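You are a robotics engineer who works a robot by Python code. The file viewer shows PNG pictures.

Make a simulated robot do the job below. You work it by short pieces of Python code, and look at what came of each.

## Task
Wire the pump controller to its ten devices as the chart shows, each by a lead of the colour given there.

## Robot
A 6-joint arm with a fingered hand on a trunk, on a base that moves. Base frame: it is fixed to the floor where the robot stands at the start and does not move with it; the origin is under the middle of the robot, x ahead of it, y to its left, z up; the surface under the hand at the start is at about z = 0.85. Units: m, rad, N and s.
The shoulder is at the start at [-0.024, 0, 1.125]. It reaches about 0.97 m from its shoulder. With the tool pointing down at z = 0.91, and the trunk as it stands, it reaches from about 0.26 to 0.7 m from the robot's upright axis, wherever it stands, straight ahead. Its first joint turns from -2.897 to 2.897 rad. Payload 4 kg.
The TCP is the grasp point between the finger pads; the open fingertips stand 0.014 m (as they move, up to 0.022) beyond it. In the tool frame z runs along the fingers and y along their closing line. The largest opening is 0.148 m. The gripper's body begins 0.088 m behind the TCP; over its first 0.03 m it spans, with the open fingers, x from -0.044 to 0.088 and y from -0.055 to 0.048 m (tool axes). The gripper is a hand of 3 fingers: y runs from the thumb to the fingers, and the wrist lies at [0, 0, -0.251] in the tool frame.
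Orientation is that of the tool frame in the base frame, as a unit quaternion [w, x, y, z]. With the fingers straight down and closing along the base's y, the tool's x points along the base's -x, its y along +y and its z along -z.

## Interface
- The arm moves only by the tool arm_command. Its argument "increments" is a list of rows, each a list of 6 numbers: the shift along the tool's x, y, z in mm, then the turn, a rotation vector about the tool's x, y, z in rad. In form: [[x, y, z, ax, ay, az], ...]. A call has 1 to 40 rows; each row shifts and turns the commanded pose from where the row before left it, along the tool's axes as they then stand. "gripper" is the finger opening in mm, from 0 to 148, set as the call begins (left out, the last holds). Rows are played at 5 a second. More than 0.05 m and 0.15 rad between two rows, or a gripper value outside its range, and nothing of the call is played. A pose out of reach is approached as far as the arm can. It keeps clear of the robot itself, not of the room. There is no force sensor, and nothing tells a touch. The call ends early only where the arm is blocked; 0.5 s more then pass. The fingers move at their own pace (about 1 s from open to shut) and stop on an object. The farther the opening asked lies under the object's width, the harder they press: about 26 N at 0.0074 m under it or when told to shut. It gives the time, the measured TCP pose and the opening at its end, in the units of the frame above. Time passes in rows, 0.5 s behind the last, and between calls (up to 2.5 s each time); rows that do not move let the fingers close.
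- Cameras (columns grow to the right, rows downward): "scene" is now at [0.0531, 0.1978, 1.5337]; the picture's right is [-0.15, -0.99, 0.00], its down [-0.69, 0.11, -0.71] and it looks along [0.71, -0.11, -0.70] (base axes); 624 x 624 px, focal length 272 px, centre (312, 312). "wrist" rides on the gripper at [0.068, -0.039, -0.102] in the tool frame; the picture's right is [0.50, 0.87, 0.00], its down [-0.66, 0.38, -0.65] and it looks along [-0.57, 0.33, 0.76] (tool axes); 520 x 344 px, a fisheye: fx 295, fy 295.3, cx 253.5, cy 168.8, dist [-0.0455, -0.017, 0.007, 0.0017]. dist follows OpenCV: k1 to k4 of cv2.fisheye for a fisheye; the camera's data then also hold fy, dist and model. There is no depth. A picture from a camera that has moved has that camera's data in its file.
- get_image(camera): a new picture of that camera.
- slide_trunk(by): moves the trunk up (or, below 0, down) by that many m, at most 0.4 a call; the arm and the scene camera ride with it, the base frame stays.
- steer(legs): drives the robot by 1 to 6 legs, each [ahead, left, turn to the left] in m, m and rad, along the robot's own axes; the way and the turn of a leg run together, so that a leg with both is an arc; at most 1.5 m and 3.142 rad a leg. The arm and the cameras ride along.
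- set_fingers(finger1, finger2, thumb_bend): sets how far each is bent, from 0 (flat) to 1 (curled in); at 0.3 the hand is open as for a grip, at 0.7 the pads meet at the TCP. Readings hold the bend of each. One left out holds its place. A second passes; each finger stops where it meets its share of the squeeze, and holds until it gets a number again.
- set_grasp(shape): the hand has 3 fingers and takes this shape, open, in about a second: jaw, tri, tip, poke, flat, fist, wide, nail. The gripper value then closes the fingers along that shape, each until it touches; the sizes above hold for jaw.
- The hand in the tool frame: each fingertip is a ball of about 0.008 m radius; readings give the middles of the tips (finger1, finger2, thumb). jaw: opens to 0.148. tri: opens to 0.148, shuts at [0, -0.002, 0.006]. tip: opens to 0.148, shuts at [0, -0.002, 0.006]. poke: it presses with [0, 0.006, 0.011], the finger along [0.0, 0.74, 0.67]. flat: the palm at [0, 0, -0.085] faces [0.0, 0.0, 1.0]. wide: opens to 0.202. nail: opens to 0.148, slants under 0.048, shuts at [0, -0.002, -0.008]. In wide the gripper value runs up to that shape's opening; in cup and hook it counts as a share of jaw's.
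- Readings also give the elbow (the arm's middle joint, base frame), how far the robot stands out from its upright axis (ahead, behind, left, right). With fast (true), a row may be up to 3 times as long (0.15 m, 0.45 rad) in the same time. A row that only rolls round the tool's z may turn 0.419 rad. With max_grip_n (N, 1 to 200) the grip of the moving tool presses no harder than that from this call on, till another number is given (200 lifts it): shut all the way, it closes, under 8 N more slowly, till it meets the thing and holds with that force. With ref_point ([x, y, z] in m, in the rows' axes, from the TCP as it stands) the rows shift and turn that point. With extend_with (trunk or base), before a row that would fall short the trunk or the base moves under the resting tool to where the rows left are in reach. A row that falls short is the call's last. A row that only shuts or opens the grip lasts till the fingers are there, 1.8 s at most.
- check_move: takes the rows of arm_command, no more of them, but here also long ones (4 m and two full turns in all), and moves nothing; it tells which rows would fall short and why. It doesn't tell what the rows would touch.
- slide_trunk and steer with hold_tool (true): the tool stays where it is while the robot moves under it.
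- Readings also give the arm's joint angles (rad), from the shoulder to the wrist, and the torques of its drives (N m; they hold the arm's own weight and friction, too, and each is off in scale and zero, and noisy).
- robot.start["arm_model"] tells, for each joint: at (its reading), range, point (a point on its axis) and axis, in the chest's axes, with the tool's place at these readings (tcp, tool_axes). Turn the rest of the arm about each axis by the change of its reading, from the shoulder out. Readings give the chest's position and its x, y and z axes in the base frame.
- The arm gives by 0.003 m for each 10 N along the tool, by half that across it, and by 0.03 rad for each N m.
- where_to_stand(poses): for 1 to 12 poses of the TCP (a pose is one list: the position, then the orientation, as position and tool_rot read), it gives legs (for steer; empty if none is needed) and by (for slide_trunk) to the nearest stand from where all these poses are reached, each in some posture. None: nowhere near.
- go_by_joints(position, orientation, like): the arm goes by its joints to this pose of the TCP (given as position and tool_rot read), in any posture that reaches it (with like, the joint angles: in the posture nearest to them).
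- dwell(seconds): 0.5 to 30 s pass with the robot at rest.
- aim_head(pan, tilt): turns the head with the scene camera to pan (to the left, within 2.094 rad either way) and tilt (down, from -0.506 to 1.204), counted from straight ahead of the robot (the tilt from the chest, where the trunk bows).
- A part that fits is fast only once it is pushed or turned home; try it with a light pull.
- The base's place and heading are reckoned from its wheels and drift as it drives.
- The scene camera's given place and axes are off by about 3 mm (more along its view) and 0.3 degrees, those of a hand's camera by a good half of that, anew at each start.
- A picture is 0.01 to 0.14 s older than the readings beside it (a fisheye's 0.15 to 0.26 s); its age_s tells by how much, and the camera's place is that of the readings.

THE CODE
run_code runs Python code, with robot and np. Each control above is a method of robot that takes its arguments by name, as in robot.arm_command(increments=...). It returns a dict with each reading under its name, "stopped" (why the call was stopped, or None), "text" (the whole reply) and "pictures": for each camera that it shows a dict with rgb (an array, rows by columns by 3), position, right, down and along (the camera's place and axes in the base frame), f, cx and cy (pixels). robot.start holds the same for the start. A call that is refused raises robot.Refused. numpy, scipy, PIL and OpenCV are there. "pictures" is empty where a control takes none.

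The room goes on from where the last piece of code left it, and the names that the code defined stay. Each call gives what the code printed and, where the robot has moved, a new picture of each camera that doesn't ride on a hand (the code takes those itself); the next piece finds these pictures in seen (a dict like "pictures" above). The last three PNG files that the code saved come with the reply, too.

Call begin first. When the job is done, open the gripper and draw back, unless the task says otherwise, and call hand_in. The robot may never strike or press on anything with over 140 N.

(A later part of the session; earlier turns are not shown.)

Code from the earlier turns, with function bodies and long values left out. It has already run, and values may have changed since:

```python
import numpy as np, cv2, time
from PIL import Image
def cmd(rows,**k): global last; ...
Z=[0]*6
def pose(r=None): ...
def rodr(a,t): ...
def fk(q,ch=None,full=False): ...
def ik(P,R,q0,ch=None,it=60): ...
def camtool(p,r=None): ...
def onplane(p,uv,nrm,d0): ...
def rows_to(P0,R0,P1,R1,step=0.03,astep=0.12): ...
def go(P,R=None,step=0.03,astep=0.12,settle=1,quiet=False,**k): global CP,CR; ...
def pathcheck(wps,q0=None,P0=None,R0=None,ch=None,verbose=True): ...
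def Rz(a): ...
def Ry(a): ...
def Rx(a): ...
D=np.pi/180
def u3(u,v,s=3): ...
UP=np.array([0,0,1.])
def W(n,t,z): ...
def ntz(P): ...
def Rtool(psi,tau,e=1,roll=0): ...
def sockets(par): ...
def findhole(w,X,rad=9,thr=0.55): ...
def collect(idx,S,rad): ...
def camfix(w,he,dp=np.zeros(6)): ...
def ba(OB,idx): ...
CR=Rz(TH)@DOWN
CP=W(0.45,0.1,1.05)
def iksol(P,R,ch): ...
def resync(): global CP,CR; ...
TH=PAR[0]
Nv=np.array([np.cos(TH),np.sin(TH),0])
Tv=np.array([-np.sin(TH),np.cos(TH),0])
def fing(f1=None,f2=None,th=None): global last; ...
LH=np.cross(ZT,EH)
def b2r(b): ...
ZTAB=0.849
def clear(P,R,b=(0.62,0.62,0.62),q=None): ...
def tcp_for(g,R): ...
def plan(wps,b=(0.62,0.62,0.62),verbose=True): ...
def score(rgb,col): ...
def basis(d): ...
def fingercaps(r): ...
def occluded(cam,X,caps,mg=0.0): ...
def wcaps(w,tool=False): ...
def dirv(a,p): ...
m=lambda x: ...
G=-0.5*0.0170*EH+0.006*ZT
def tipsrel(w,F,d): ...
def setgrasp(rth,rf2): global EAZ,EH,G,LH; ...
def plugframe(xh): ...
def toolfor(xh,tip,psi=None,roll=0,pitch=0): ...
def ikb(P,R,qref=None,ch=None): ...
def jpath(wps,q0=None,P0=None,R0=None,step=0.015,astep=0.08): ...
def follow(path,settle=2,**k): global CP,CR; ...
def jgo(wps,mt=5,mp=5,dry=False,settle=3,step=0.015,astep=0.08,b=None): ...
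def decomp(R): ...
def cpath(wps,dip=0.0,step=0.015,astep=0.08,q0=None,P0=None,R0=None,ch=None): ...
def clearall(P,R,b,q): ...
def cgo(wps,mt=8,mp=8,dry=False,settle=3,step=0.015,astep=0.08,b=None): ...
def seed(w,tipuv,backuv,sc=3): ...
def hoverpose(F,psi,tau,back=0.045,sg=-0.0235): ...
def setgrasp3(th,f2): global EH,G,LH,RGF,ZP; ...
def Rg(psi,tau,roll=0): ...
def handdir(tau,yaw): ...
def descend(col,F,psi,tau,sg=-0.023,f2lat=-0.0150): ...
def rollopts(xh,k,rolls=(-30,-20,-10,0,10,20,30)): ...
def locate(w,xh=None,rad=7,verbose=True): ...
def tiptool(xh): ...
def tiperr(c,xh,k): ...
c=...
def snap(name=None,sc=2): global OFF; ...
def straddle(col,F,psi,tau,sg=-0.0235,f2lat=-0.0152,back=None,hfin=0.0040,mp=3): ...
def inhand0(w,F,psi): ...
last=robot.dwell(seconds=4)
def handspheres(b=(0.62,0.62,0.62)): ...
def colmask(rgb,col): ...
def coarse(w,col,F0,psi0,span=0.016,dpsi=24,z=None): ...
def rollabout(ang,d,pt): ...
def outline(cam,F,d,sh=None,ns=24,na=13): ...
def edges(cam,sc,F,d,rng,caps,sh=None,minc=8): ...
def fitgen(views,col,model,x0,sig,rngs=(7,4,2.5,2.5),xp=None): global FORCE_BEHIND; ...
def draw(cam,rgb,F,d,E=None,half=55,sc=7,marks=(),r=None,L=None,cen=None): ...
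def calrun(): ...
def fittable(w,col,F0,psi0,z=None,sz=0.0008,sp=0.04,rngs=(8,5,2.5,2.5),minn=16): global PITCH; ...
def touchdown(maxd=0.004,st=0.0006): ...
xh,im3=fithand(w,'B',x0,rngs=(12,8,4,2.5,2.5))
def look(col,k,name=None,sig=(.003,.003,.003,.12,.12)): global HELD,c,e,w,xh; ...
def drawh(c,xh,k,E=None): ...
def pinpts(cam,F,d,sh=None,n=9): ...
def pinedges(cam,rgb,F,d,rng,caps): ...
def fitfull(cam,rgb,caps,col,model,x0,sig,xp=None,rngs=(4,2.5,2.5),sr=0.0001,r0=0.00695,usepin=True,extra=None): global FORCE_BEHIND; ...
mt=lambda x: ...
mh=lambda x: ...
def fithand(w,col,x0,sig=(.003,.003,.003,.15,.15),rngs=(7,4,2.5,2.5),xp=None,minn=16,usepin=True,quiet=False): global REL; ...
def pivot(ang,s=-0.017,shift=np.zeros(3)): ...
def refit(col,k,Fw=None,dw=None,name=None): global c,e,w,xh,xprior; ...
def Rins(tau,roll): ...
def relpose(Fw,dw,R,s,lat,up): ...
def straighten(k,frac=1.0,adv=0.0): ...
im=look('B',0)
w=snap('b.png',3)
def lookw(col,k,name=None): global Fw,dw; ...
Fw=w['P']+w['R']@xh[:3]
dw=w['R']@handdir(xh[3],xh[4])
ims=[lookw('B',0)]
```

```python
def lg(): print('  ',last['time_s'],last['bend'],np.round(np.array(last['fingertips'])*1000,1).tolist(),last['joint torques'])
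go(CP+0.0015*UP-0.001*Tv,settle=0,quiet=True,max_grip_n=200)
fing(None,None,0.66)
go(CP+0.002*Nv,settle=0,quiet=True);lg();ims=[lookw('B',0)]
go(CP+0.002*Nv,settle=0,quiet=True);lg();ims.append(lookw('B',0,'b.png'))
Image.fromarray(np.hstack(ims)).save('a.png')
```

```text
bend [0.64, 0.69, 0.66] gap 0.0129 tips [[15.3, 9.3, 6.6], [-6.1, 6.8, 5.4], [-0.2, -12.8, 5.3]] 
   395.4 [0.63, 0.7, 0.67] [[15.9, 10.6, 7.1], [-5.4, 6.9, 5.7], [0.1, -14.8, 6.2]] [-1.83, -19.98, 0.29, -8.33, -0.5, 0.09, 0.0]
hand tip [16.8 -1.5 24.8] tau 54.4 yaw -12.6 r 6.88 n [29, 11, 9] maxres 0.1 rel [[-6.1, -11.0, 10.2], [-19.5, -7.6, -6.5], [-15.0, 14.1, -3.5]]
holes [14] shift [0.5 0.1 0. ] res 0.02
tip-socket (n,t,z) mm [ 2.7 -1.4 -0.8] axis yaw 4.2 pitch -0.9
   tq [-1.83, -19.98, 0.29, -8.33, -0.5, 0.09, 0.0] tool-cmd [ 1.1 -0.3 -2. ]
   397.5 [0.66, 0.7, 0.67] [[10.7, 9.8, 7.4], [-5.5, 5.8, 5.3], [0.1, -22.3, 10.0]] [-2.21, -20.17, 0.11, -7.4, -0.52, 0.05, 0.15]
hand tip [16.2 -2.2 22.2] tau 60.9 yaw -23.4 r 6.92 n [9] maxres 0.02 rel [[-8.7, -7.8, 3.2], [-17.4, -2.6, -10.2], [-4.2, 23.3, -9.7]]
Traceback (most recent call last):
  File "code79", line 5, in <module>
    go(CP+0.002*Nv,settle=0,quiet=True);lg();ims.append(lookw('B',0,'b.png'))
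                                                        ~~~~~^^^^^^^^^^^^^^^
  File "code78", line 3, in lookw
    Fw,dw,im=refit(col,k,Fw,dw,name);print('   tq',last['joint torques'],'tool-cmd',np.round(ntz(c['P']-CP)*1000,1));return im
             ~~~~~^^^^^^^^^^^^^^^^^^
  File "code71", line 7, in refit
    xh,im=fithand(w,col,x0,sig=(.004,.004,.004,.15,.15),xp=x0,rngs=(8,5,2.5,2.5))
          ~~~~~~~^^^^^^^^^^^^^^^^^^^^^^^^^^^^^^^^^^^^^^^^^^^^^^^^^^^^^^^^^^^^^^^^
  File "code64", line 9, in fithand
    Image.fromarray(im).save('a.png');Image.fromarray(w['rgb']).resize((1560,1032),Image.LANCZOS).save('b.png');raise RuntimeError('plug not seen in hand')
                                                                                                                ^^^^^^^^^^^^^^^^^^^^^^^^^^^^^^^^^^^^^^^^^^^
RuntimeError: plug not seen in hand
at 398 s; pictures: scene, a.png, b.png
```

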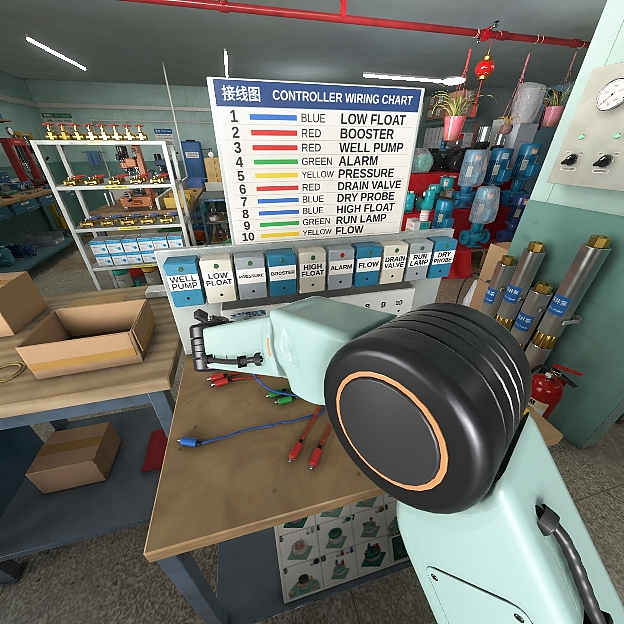

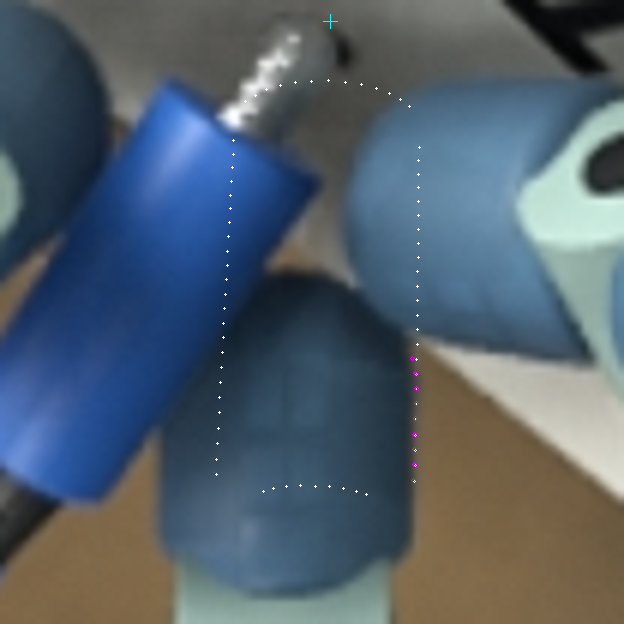

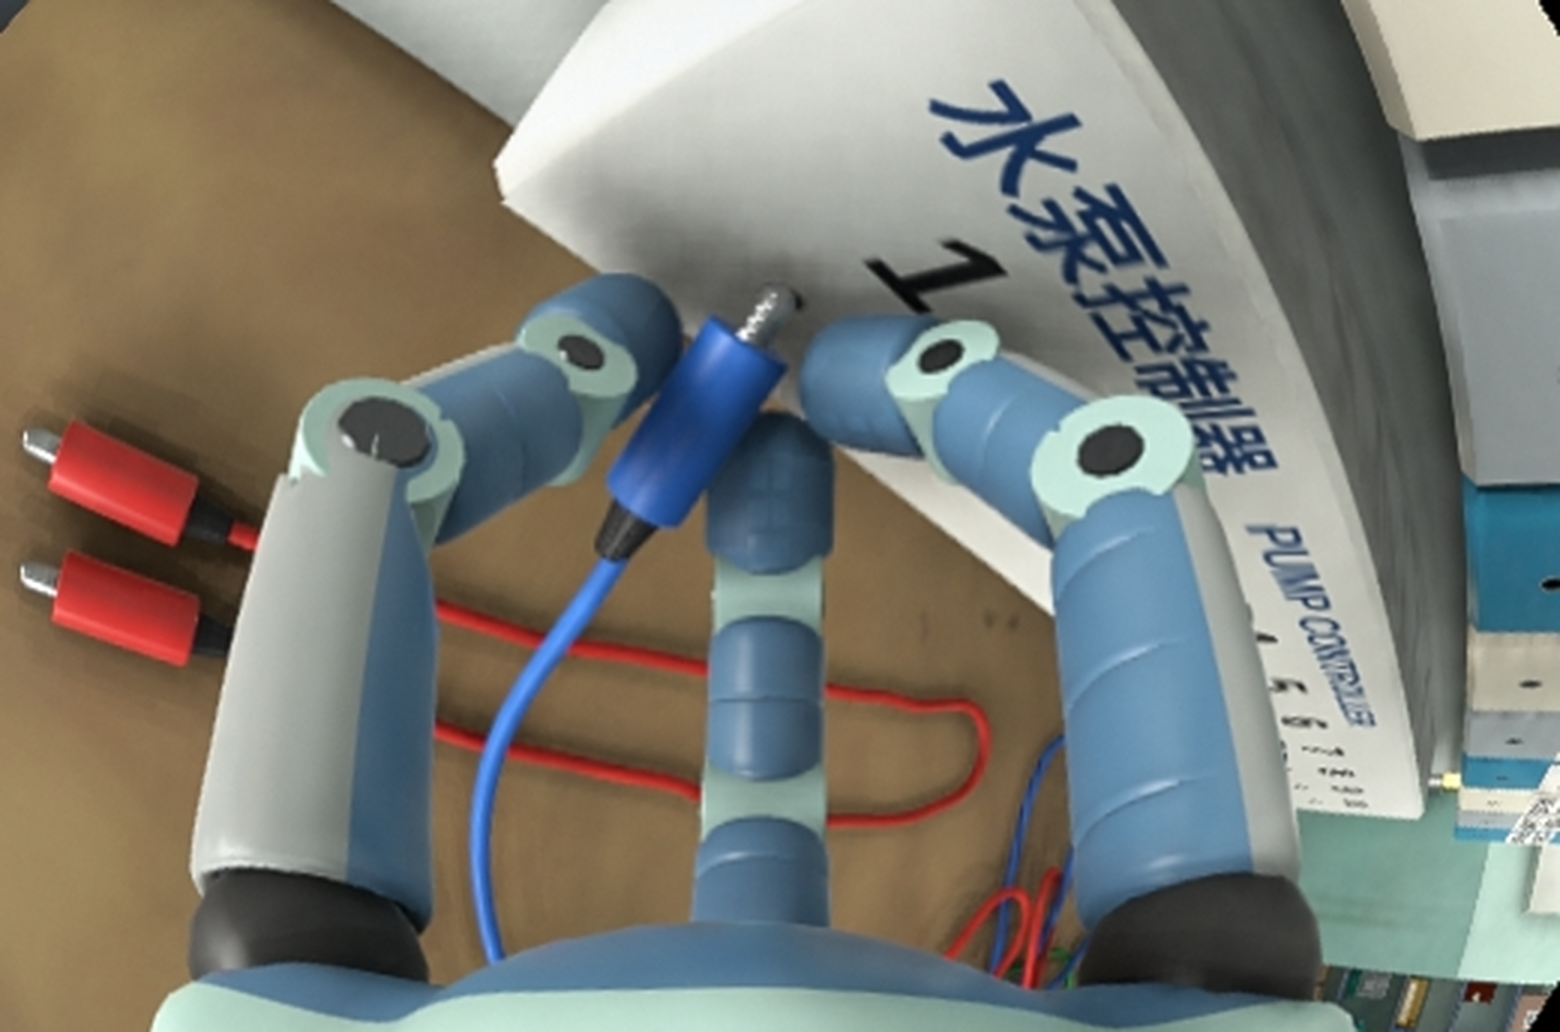

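```python
cmd([Z]);lg();w=snap('b.png',3)
```

```text
   399.2 [0.65, 0.7, 0.66] [[15.0, 7.5, 5.9], [-5.5, 5.8, 5.3], [0.1, -14.7, 5.7]] [-2.3, -20.23, 0.2, -7.84, -0.47, 0.05, 0.01]
at 399 s; pictures: scene, b.png
```

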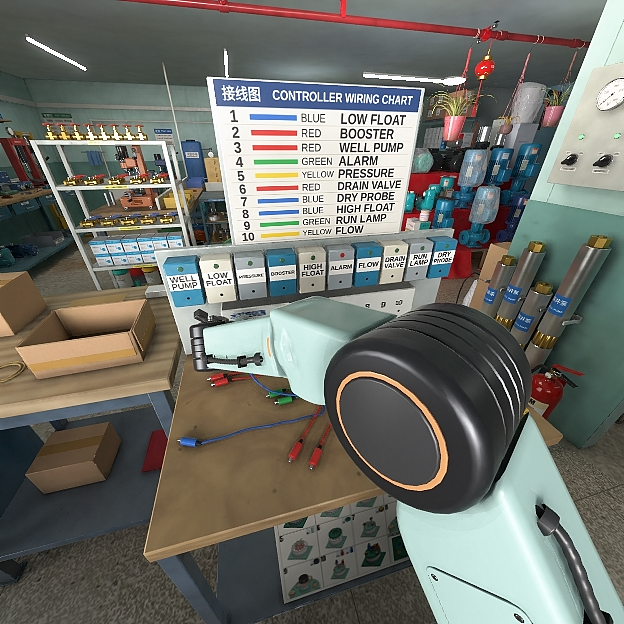

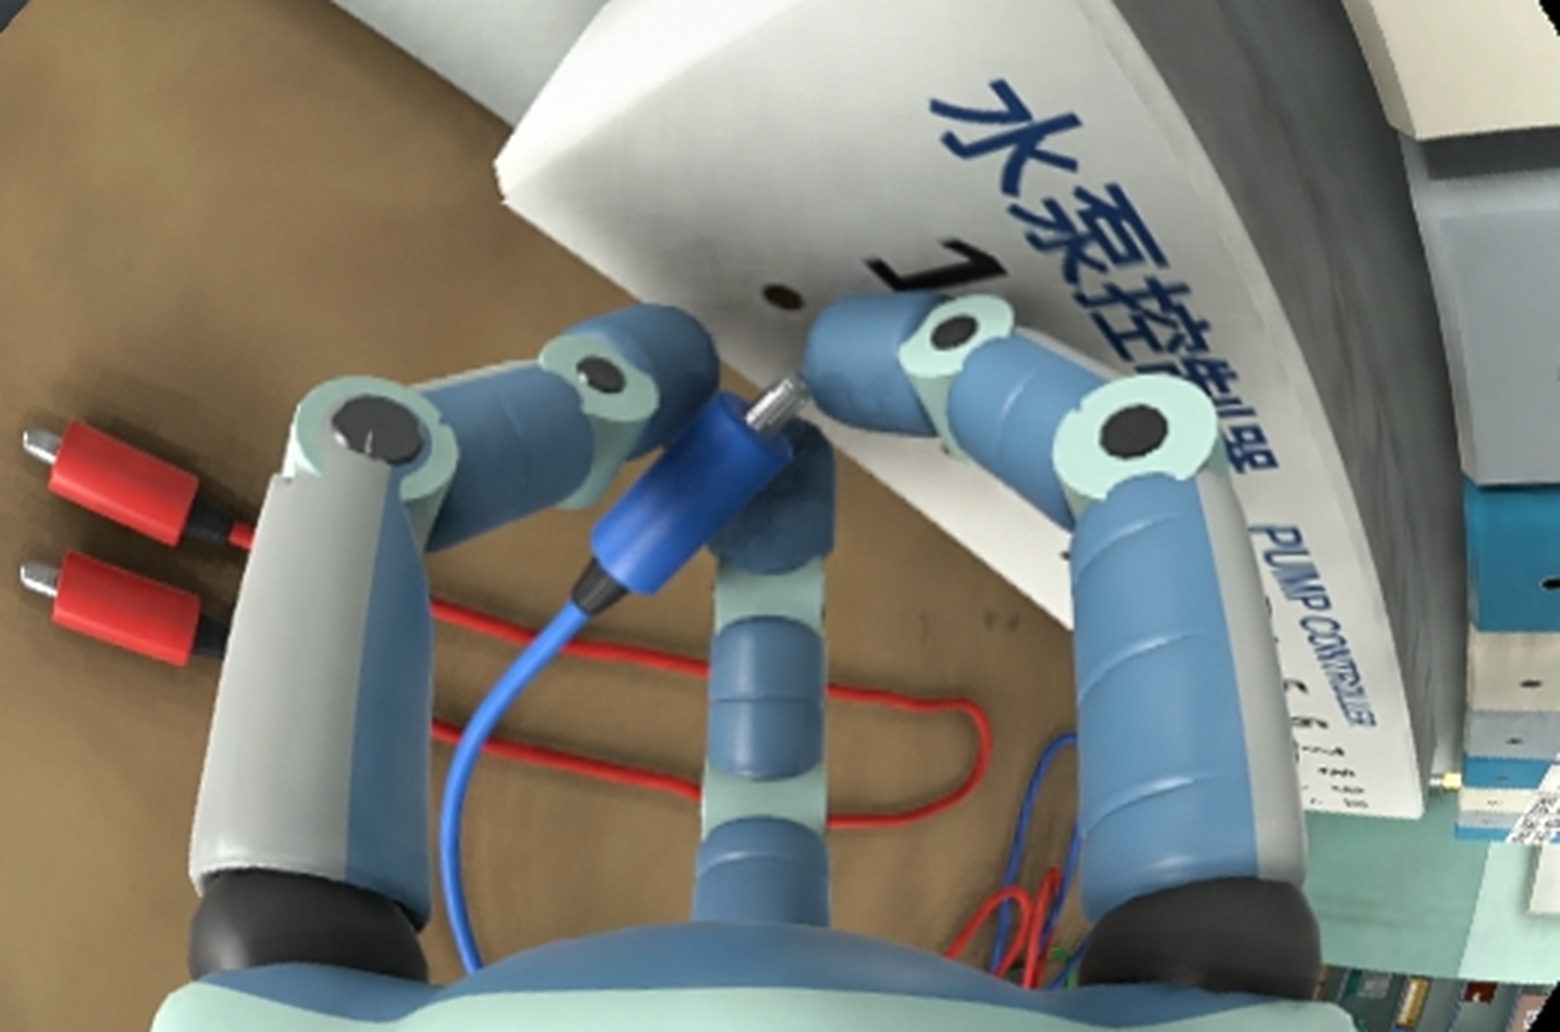

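```python
cgo([(CP-0.03*Nv,CR),(CP-0.11*Nv+0.01*Tv-0.052*UP,CR)],mt=6,mp=-5,settle=1,step=0.012)
lg();w=snap('b.png',3)
```

```text
cgo False 11 rows dip 0 err 0.0775 jump 0.05 table 16.0 dip panel 11.1 plug j6 0.64..0.74 qend [-0.65  0.26  0.    1.91 -1.68  0.74  3.  ]
Traceback (most recent call last):
  File "code81", line 1, in <module>
    cgo([(CP-0.03*Nv,CR),(CP-0.11*Nv+0.01*Tv-0.052*UP,CR)],mt=6,mp=-5,settle=1,step=0.012)
    ~~~^^^^^^^^^^^^^^^^^^^^^^^^^^^^^^^^^^^^^^^^^^^^^^^^^^^^^^^^^^^^^^^^^^^^^^^^^^^^^^^^^^^
  File "code30", line 42, in cgo
    if not ok: raise RuntimeError('plan rejected')
               ^^^^^^^^^^^^^^^^^^^^^^^^^^^^^^^^^^^
RuntimeError: plan rejected
at 399 s; pictures: none, as the robot has not moved
```

```python
HELD=None
R=Rg(TH+15*D,42*D)
cgo([(CP-0.04*Nv,CR),(W(0.58,0.33,ZTAB+0.032),R)],mt=6,mp=-5,settle=1,step=0.012)
lg();w=snap('b.png',3)
```

```text
cgo True 19 rows dip 0.25 err 0.0000 jump 0.16 table 12.3 dip panel 14.2 tip j6 0.15..0.67 qend [-0.45  0.14  0.    1.93 -0.55  0.15  2.03]
at ntz [0.5799 0.3282 0.8795] err [ 0.2 -1.8 -1.5] [-1.2 -0.3 -5.7] j [-0.452, 0.141, 0.0, 1.929, -0.592, 0.147, 2.077]
   403.6 [0.65, 0.7, 0.66] [[15.0, 7.5, 5.9], [-5.5, 5.8, 5.3], [0.1, -14.7, 5.7]] [-2.18, -15.78, 0.3, -6.92, 0.14, -0.56, -0.01]
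at 404 s; pictures: scene, b.png
```

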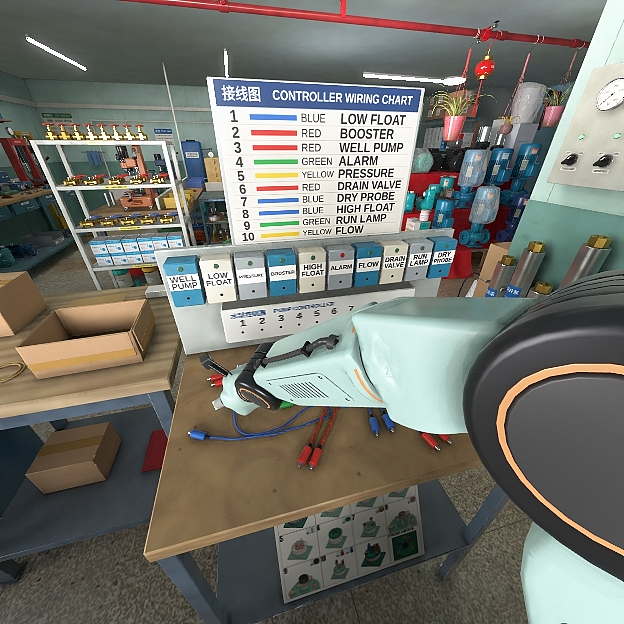

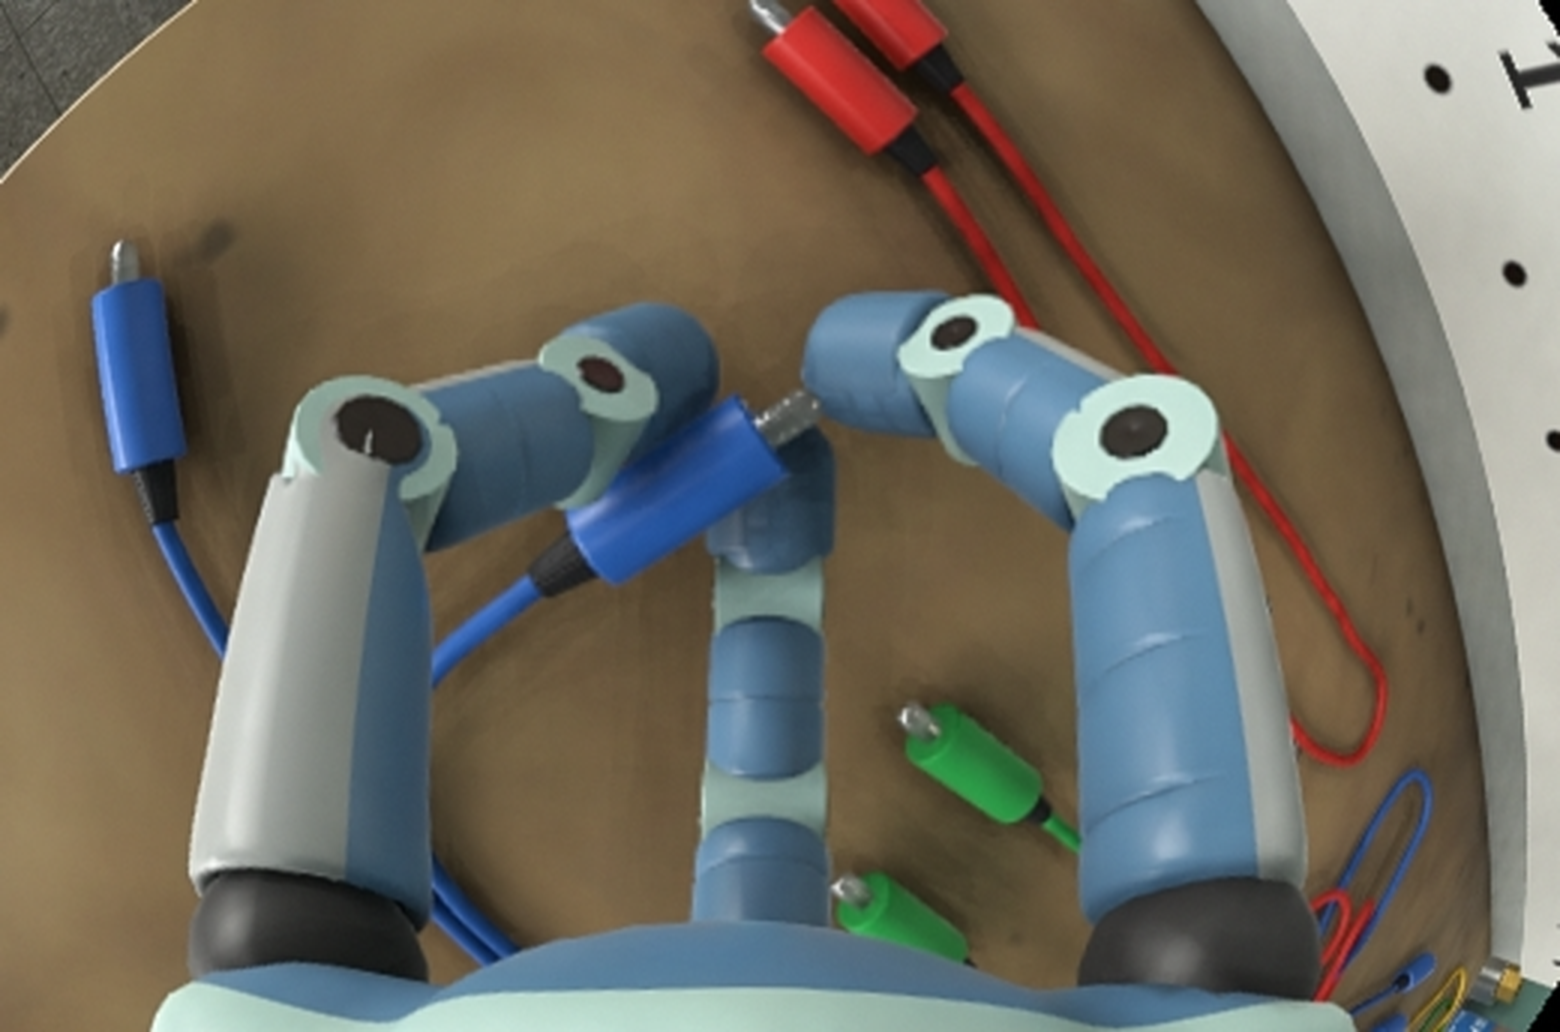

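```python
go(CP-0.007*UP,settle=0,quiet=True)
fing(0.62,0.66,0.58);fing(0.6,0.6,0.5)
go(CP+0.04*UP+0.01*Nv,settle=2,step=0.008)
w=snap('b.png',3)
```

```text
bend [0.62, 0.66, 0.57] gap 0.0324 tips [[19.0, 10.8, 6.2], [-13.4, 8.4, 6.3], [0.4, -31.0, 6.0]] 
bend [0.6, 0.61, 0.5] gap 0.0476 tips [[23.7, 12.6, 5.9], [-22.5, 12.7, 4.9], [0.7, -45.2, 6.5]] 
at [0.5131 0.44   0.9136] err mm [ 0.6 -0.9 -0.4] rot mrad [-2.   2.2 -6.1] j [-0.452, 0.115, 0.0, 1.857, -0.358, 0.236, 1.838]
at 410 s; pictures: scene, b.png
```

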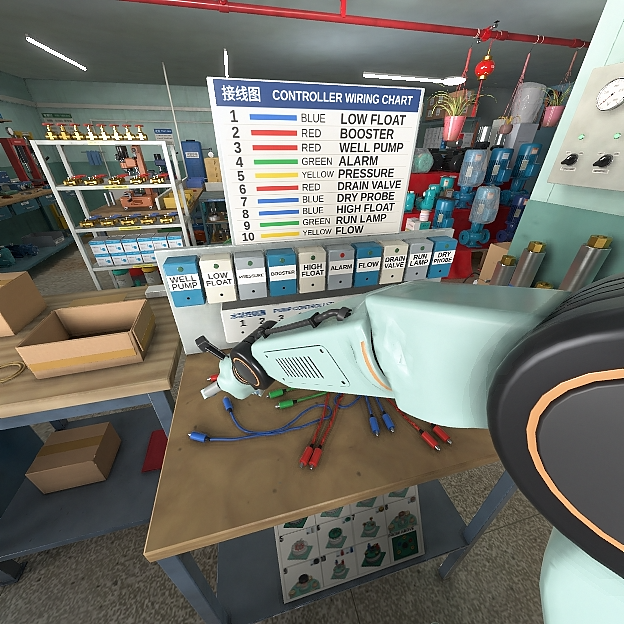

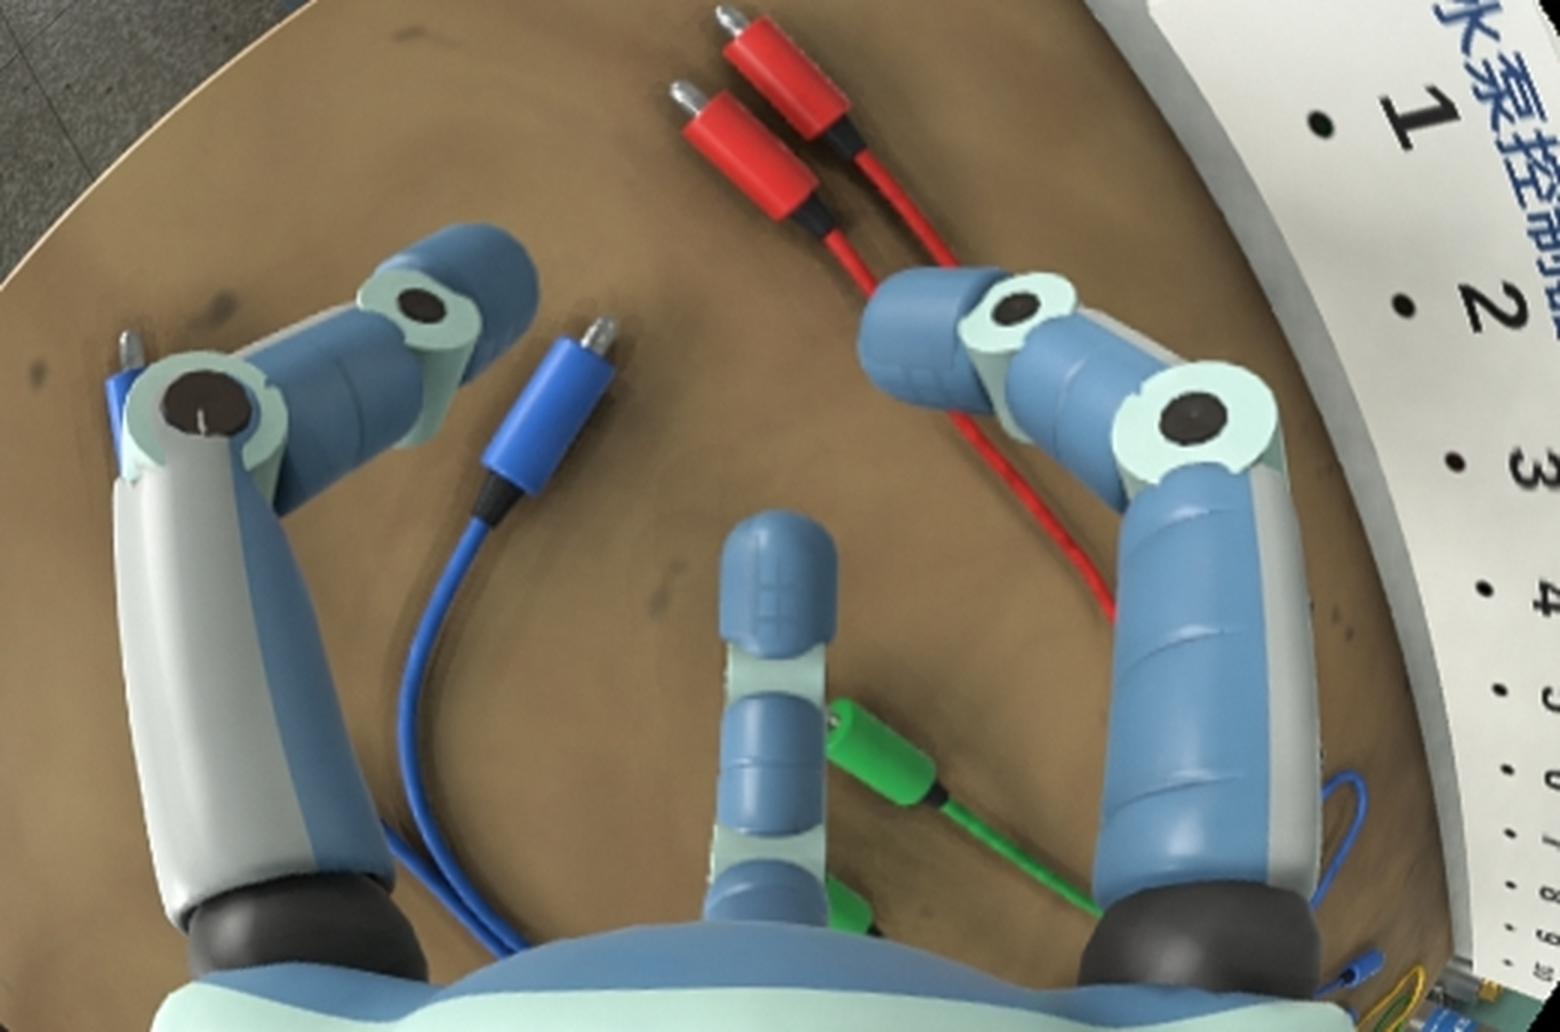

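```python
F,psi=seed(w,(590,352),(505,478));F,psi,im=fittable(w,'B',F,psi)
for rl in(-5,5):
    R=Rg(psi,46*D,rl*D);print(rl,(R@LH)[2])
def prep():
    cmd([Z,Z],gripper=45,max_grip_n=13);fing(0.65,0.72,0.585);cmd([Z,Z]);lg()
prep()
```

```text
len 0.030724508430583813
fit ntz [0.5918 0.3539 0.8563] psi 27.6 pitch 1.8 {0: (48, 0.06), 1: (13, -0.14), 2: (9, -0.17), 4: (6, -0.06)}
-5 0.08715574274765817
5 -0.08715574274765817
bend [0.64, 0.68, 0.58] gap 0.0274 tips [[15.8, 9.1, 5.9], [-10.8, 6.8, 5.4], [0.3, -29.6, 6.0]] 
   413.0 [0.64, 0.72, 0.58] [[15.8, 9.1, 5.9], [-3.8, 1.3, 4.7], [0.3, -29.6, 6.0]] [-1.83, -15.77, 0.55, -7.31, 0.09, -0.71, 0.05]
at 413 s; pictures: scene
```

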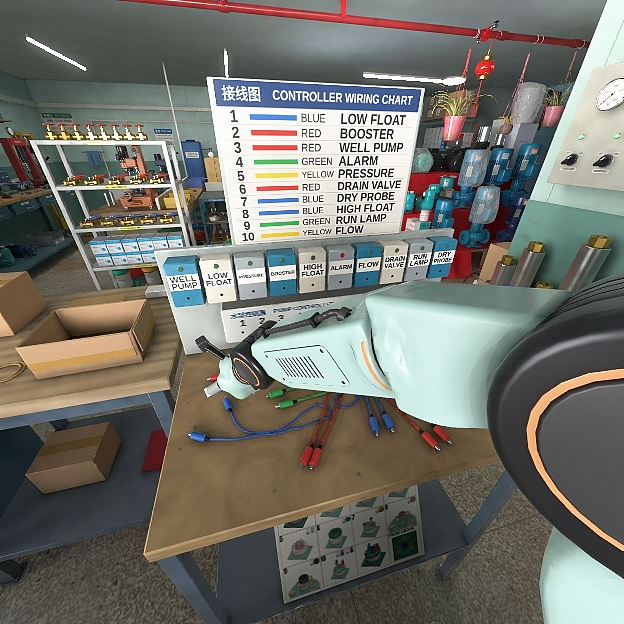

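```python
R=Rg(psi,46*D,-3*D);Pg=tcp_for(F-0.023*dirv(psi,0)+0.004*UP,R);print(np.round(ikb(Pg,R)[0],2))
last=robot.slide_trunk(by=-0.06,hold_tool=True);print(last['stopped'],last['chest position'],last['chest axes'],last['trunk travel left (down, up)']);resync()
print(np.round(ikb(Pg,R)[0],2))
xg=np.array([0.019,-0.003,0.027,46*D,0])
for k in(0,4,9,10,15,19): rollopts(xg,k,(-20,0,20))
```

```text
[-0.49  0.15  0.    2.    1.37 -0.14  0.07]
None [-0.0186, 0.077, 0.8719] [[0.9508, 0.1921, -0.243], [-0.198, 0.9802, 0.0], [0.2382, 0.0481, 0.97]] [-0.015, 0.302]
resync [0.513  0.4399 0.9136] [-0.3  0.3  1.2]
[-0.53  0.03  0.    1.98 -0.99  0.21  2.44]
0 -20: j5 -0.88 j6 0.78/0.78 j7 2.18 e0.000
   0: j5 -0.52 j6 0.49/0.47 j7 2.09 e0.000
   20: j5 0.37 j6 0.27/0.21 j7 1.46 e0.000
4 -20: j5 -0.52 j6 0.46/0.43 j7 1.70 e0.000
   0: j5 0.37 j6 0.42/0.38 j7 1.06 e0.000
   20: j5 1.07 j6 0.58/0.58 j7 0.62 e0.000
9 -20: j5 0.54 j6 0.52/0.49 j7 0.46 e0.000
   0: j5 0.88 j6 0.80/0.80 j7 0.40 e0.000
   20: j5 1.11 j6 1.06/1.07 j7 0.46 e0.000
10 -20: j5 -0.77 j6 1.28/1.21 j7 1.91 e0.000
   0: j5 -0.53 j6 0.96/0.91 j7 2.08 e0.000
   20: j5 -0.21 j6 0.62/0.57 j7 2.09 e0.000
15 -20: j5 -0.15 j6 0.72/0.68 j7 1.26 e0.000
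   0: j5 0.41 j6 0.78/0.75 j7 1.02 e0.000
   20: j5 0.87 j6 0.90/0.89 j7 0.88 e0.000
19 -20: j5 0.54 j6 0.99/0.94 j7 0.51 e0.000
   0: j5 0.76 j6 1.35/1.24 j7 0.74 e0.000
   20: j5 1.01 j6 1.44/1.48 j7 0.82 e0.020
at 414 s; pictures: scene
```

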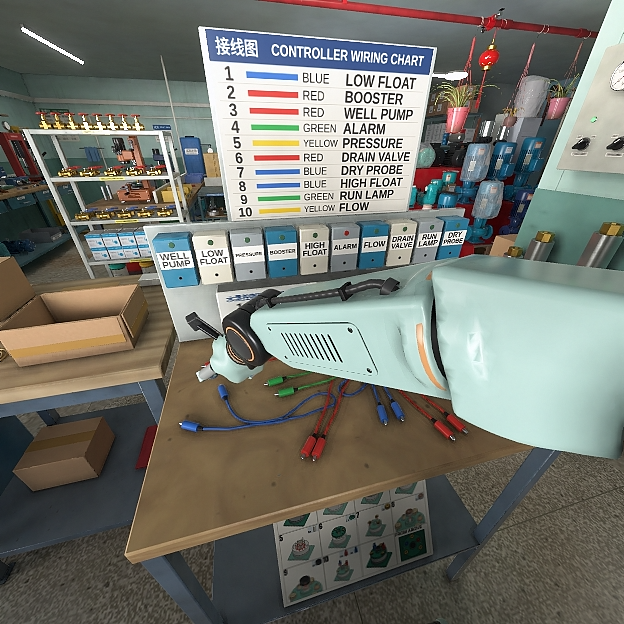

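```python
def straddle(col,F,psi,tau,sg=-0.0235,f2lat=-0.0152,back=None,hfin=0.0040,mp=3,roll=0,hi=0.022):
    R=Rg(psi,tau,roll);ims=[];back=np.zeros(3) if back is None else back
    f2=np.array(last['fingertips'][1]);d=dirv(psi,0);lat=np.cross(UP,d)
    P=F+sg*d+f2lat*lat-R@f2
    cgo([(P+hi*UP+back,R)],mt=3,mp=mp,settle=0,step=0.012)
    go(P+0.0145*UP+0.5*back,settle=2,step=0.005,quiet=True)
    for h in(0.0085,hfin):
        w=snap();F,psi,im=fittable(w,col,F,psi,rngs=(6,4,2.5,2.5));o=tipsrel(w,F,dirv(psi,0));ims.append(im)
        d=dirv(psi,0);lat=np.cross(UP,d);g=CP+CR@G;R=Rg(psi,tau,roll) if h>0.007 else CR
        dg=d*(sg-o[1:,0].mean())+lat*(f2lat-o[1,1])-UP*(o[1,2]-h)
        if np.linalg.norm(dg[:2])>0.009 or abs(dg[2])>0.011: Image.fromarray(np.hstack(ims)).save('a.png');raise RuntimeError('large correction %s'%dg)
        if h>0.007 and not back.any(): go(g+dg*[1,1,0]-R@G,R,settle=0,quiet=True)
        go(g+dg-R@G,R,step=0.003,settle=2,quiet=True)
    w=snap();F,psi,im=fittable(w,col,F,psi,rngs=(5,2.5,2.5));o=tipsrel(w,F,dirv(psi,0));ims.append(im);print('tq',last['joint torques'])
    return F,psi,o,ims
F,psi,o,ims=straddle('B',F,psi,46*D,sg=-0.0235,hfin=0.005,roll=-3*D)
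touchdown()
w=snap('b.png',3);F,psi,im=fittable(w,'B',F,psi,rngs=(5,2.5,2.5));o=tipsrel(w,F,dirv(psi,0))
```

```text
cgo True 3 rows dip 0 err 0.0000 jump 0.23 table 16.6 dip panel 121.6 dip j6 0.24..0.32 qend [-0.53 -0.    0.    1.96 -0.81  0.24  2.26]
at ntz [0.5709 0.3345 0.8842] err [-1.1  0.2  0. ] [-0.9 -1.2  4.7] j [-0.524, -0.007, 0.0, 1.958, -0.784, 0.232, 2.22]
fit ntz [0.592  0.3539 0.8565] psi 27.8 pitch 1.8 {0: (34, 0.0), 1: (13, -0.07), 3: (9, -0.12), 4: (6, -0.12)}
tips rel plug (along,left,up) f1,f2,th [[-7.6, -19.2, 28.2], [-23.1, -15.3, 14.4], [-25.3, 15.8, 14.1]]
fit ntz [0.5925 0.3535 0.8558] psi 27.8 pitch 1.6 {0: (37, 0.02), 1: (13, -0.0), 3: (9, -0.06), 4: (6, -0.11)}
tips rel plug (along,left,up) f1,f2,th [[-7.9, -18.9, 22.7], [-23.5, -15.0, 9.0], [-25.6, 16.1, 8.6]]
fit ntz [0.5919 0.3538 0.856 ] psi 27.7 pitch 2.2 {0: (39, -0.0), 1: (13, -0.02), 3: (9, -0.04), 4: (6, -0.03)}
tips rel plug (along,left,up) f1,f2,th [[-6.1, -18.7, 18.7], [-21.7, -14.8, 5.0], [-23.9, 16.3, 4.7]]
tq [-1.88, -14.15, 0.05, -7.12, -0.02, -0.51, 0.02]
  down 0.6 dtq [0.38 0.57 0.11] fkz 0.8670 [0. 0. 0. 0. 0. 0.]
  down 1.2 dtq [1.31 0.24 0.17] fkz 0.8671 [ 0.   0.   0.  -0.9  1.1 -0.5]
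  down 1.8 dtq [2.44 1.73 0.29] fkz 0.8677 [ 0.   0.   0.  -0.3  0.3 -0.4]
fit ntz [0.5921 0.3543 0.8566] psi 27.6 pitch 1.9 {0: (38, 0.02), 1: (13, -0.08), 3: (9, -0.04), 4: (6, 0.03)}
tips rel plug (along,left,up) f1,f2,th [[-6.4, -18.8, 18.0], [-22.0, -15.0, 4.2], [-24.6, 15.8, 3.9]]
at 420 s; pictures: scene, b.png
```

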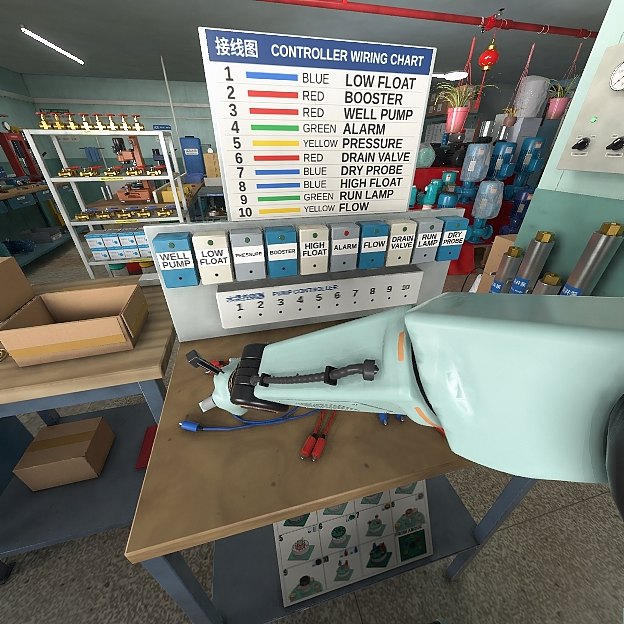

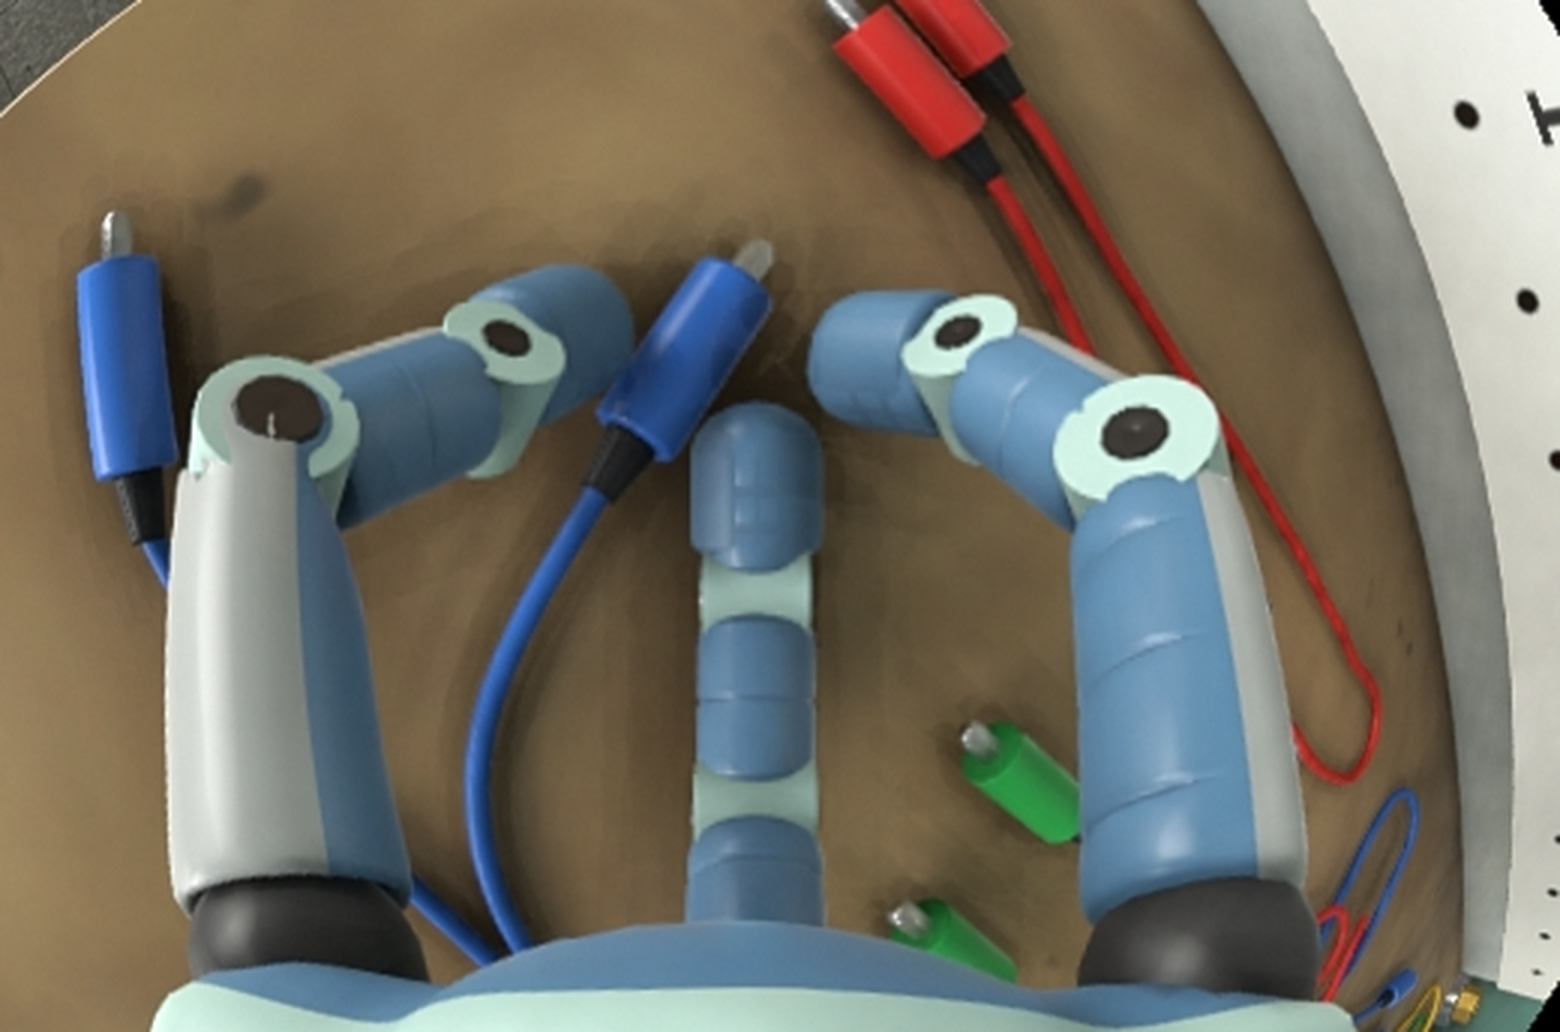

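```python
go(CP+0.0011*UP,settle=0,quiet=True);lg()
w=snap();F,psi,im=fittable(w,'B',F,psi,rngs=(5,2.5,2.5));o=tipsrel(w,F,dirv(psi,0))
x_before=inhand0(w,F,psi)
fing(None,None,0.665);cmd([Z]);lg()
x0=x_before.copy();x0[:3]+=0.003*LH
w=snap();xh,im1=fithand(w,'B',x0,rngs=(9,5,2.5,2.5))
go(CP+0.02*UP,step=0.003,settle=1,quiet=True);lg()
w=snap();xh,im2=fithand(w,'B',xh,rngs=(7,4,2.5,2.5))
for i in range(4): cmd([Z,Z]);lg()
w=snap('b.png',3);xh,im3=fithand(w,'B',xh,rngs=(7,4,2.5,2.5));Image.fromarray(np.hstack([im1,im2,im3])).save('a.png')
```

```text
421.1 [0.64, 0.72, 0.56] [[15.8, 9.1, 5.9], [-3.8, 1.3, 4.7], [0.0, -32.0, 4.9]] [-2.4, -13.78, 0.19, -6.83, -0.06, -0.37, 0.08]
fit ntz [0.5924 0.3542 0.8558] psi 27.8 pitch 2.0 {0: (43, 0.03), 1: (13, -0.1), 3: (9, -0.06), 4: (6, -0.03)}
tips rel plug (along,left,up) f1,f2,th [[-6.5, -19.3, 18.2], [-22.0, -15.3, 4.4], [-25.6, 18.0, 4.4]]
bend [0.64, 0.72, 0.66] gap 0.0206 tips [[15.8, 9.1, 5.9], [-3.1, 2.6, 4.0], [-0.7, -23.8, 10.7]] 
   422.7 [0.64, 0.72, 0.66] [[15.8, 9.1, 5.9], [-3.2, 2.3, 3.1], [-0.7, -23.8, 10.7]] [0.1, -10.28, 0.21, -4.35, -0.02, 0.75, -0.09]
hand tip [17.2 -2.6 34.3] tau 43.9 yaw 1.3 r 6.97 n [26, 13, 9, 5, 9] maxres 0.16 rel [[-8.7, -15.4, 19.6], [-25.3, -12.2, 8.2], [-23.8, 14.7, 4.0]]
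   424.4 [0.64, 0.72, 0.68] [[15.8, 9.1, 5.9], [-4.2, 4.1, 3.4], [0.2, -20.9, 11.1]] [-1.88, -13.91, 0.24, -7.83, 0.02, -0.56, 0.05]
hand tip [17.4  0.4 34.3] tau 42.1 yaw 3.9 r 6.94 n [25, 13, 9, 5, 9] maxres 0.1 rel [[-8.2, -13.3, 20.0], [-25.3, -12.8, 8.3], [-23.5, 13.4, 5.2]]
   425.0 [0.64, 0.72, 0.68] [[15.8, 9.1, 5.9], [-4.2, 4.1, 3.4], [0.2, -20.9, 11.1]] [-1.85, -13.56, 0.56, -7.58, -0.06, -0.61, 0.03]
   425.5 [0.64, 0.72, 0.68] [[15.8, 9.1, 5.9], [-4.2, 4.1, 3.4], [0.2, -20.9, 11.1]] [-1.8, -13.66, 0.15, -7.67, -0.06, -0.65, 0.02]
   426.0 [0.64, 0.72, 0.68] [[15.8, 9.1, 5.9], [-4.2, 4.1, 3.4], [0.2, -20.9, 11.1]] [-1.67, -13.55, 0.25, -7.38, -0.02, -0.62, 0.03]
   426.5 [0.64, 0.72, 0.68] [[15.8, 9.1, 5.9], [-4.2, 4.1, 3.4], [0.2, -20.9, 11.1]] [-1.74, -13.88, 0.14, -7.61, -0.04, -0.59, 0.03]
hand tip [17.4  0.4 34.4] tau 41.8 yaw 3.9 r 6.94 n [25, 13, 9, 6, 9] maxres 0.11 rel [[-8.2, -13.3, 20.2], [-25.4, -12.8, 8.5], [-23.5, 13.5, 5.4]]
at 427 s; pictures: scene, b.png, a.png
```

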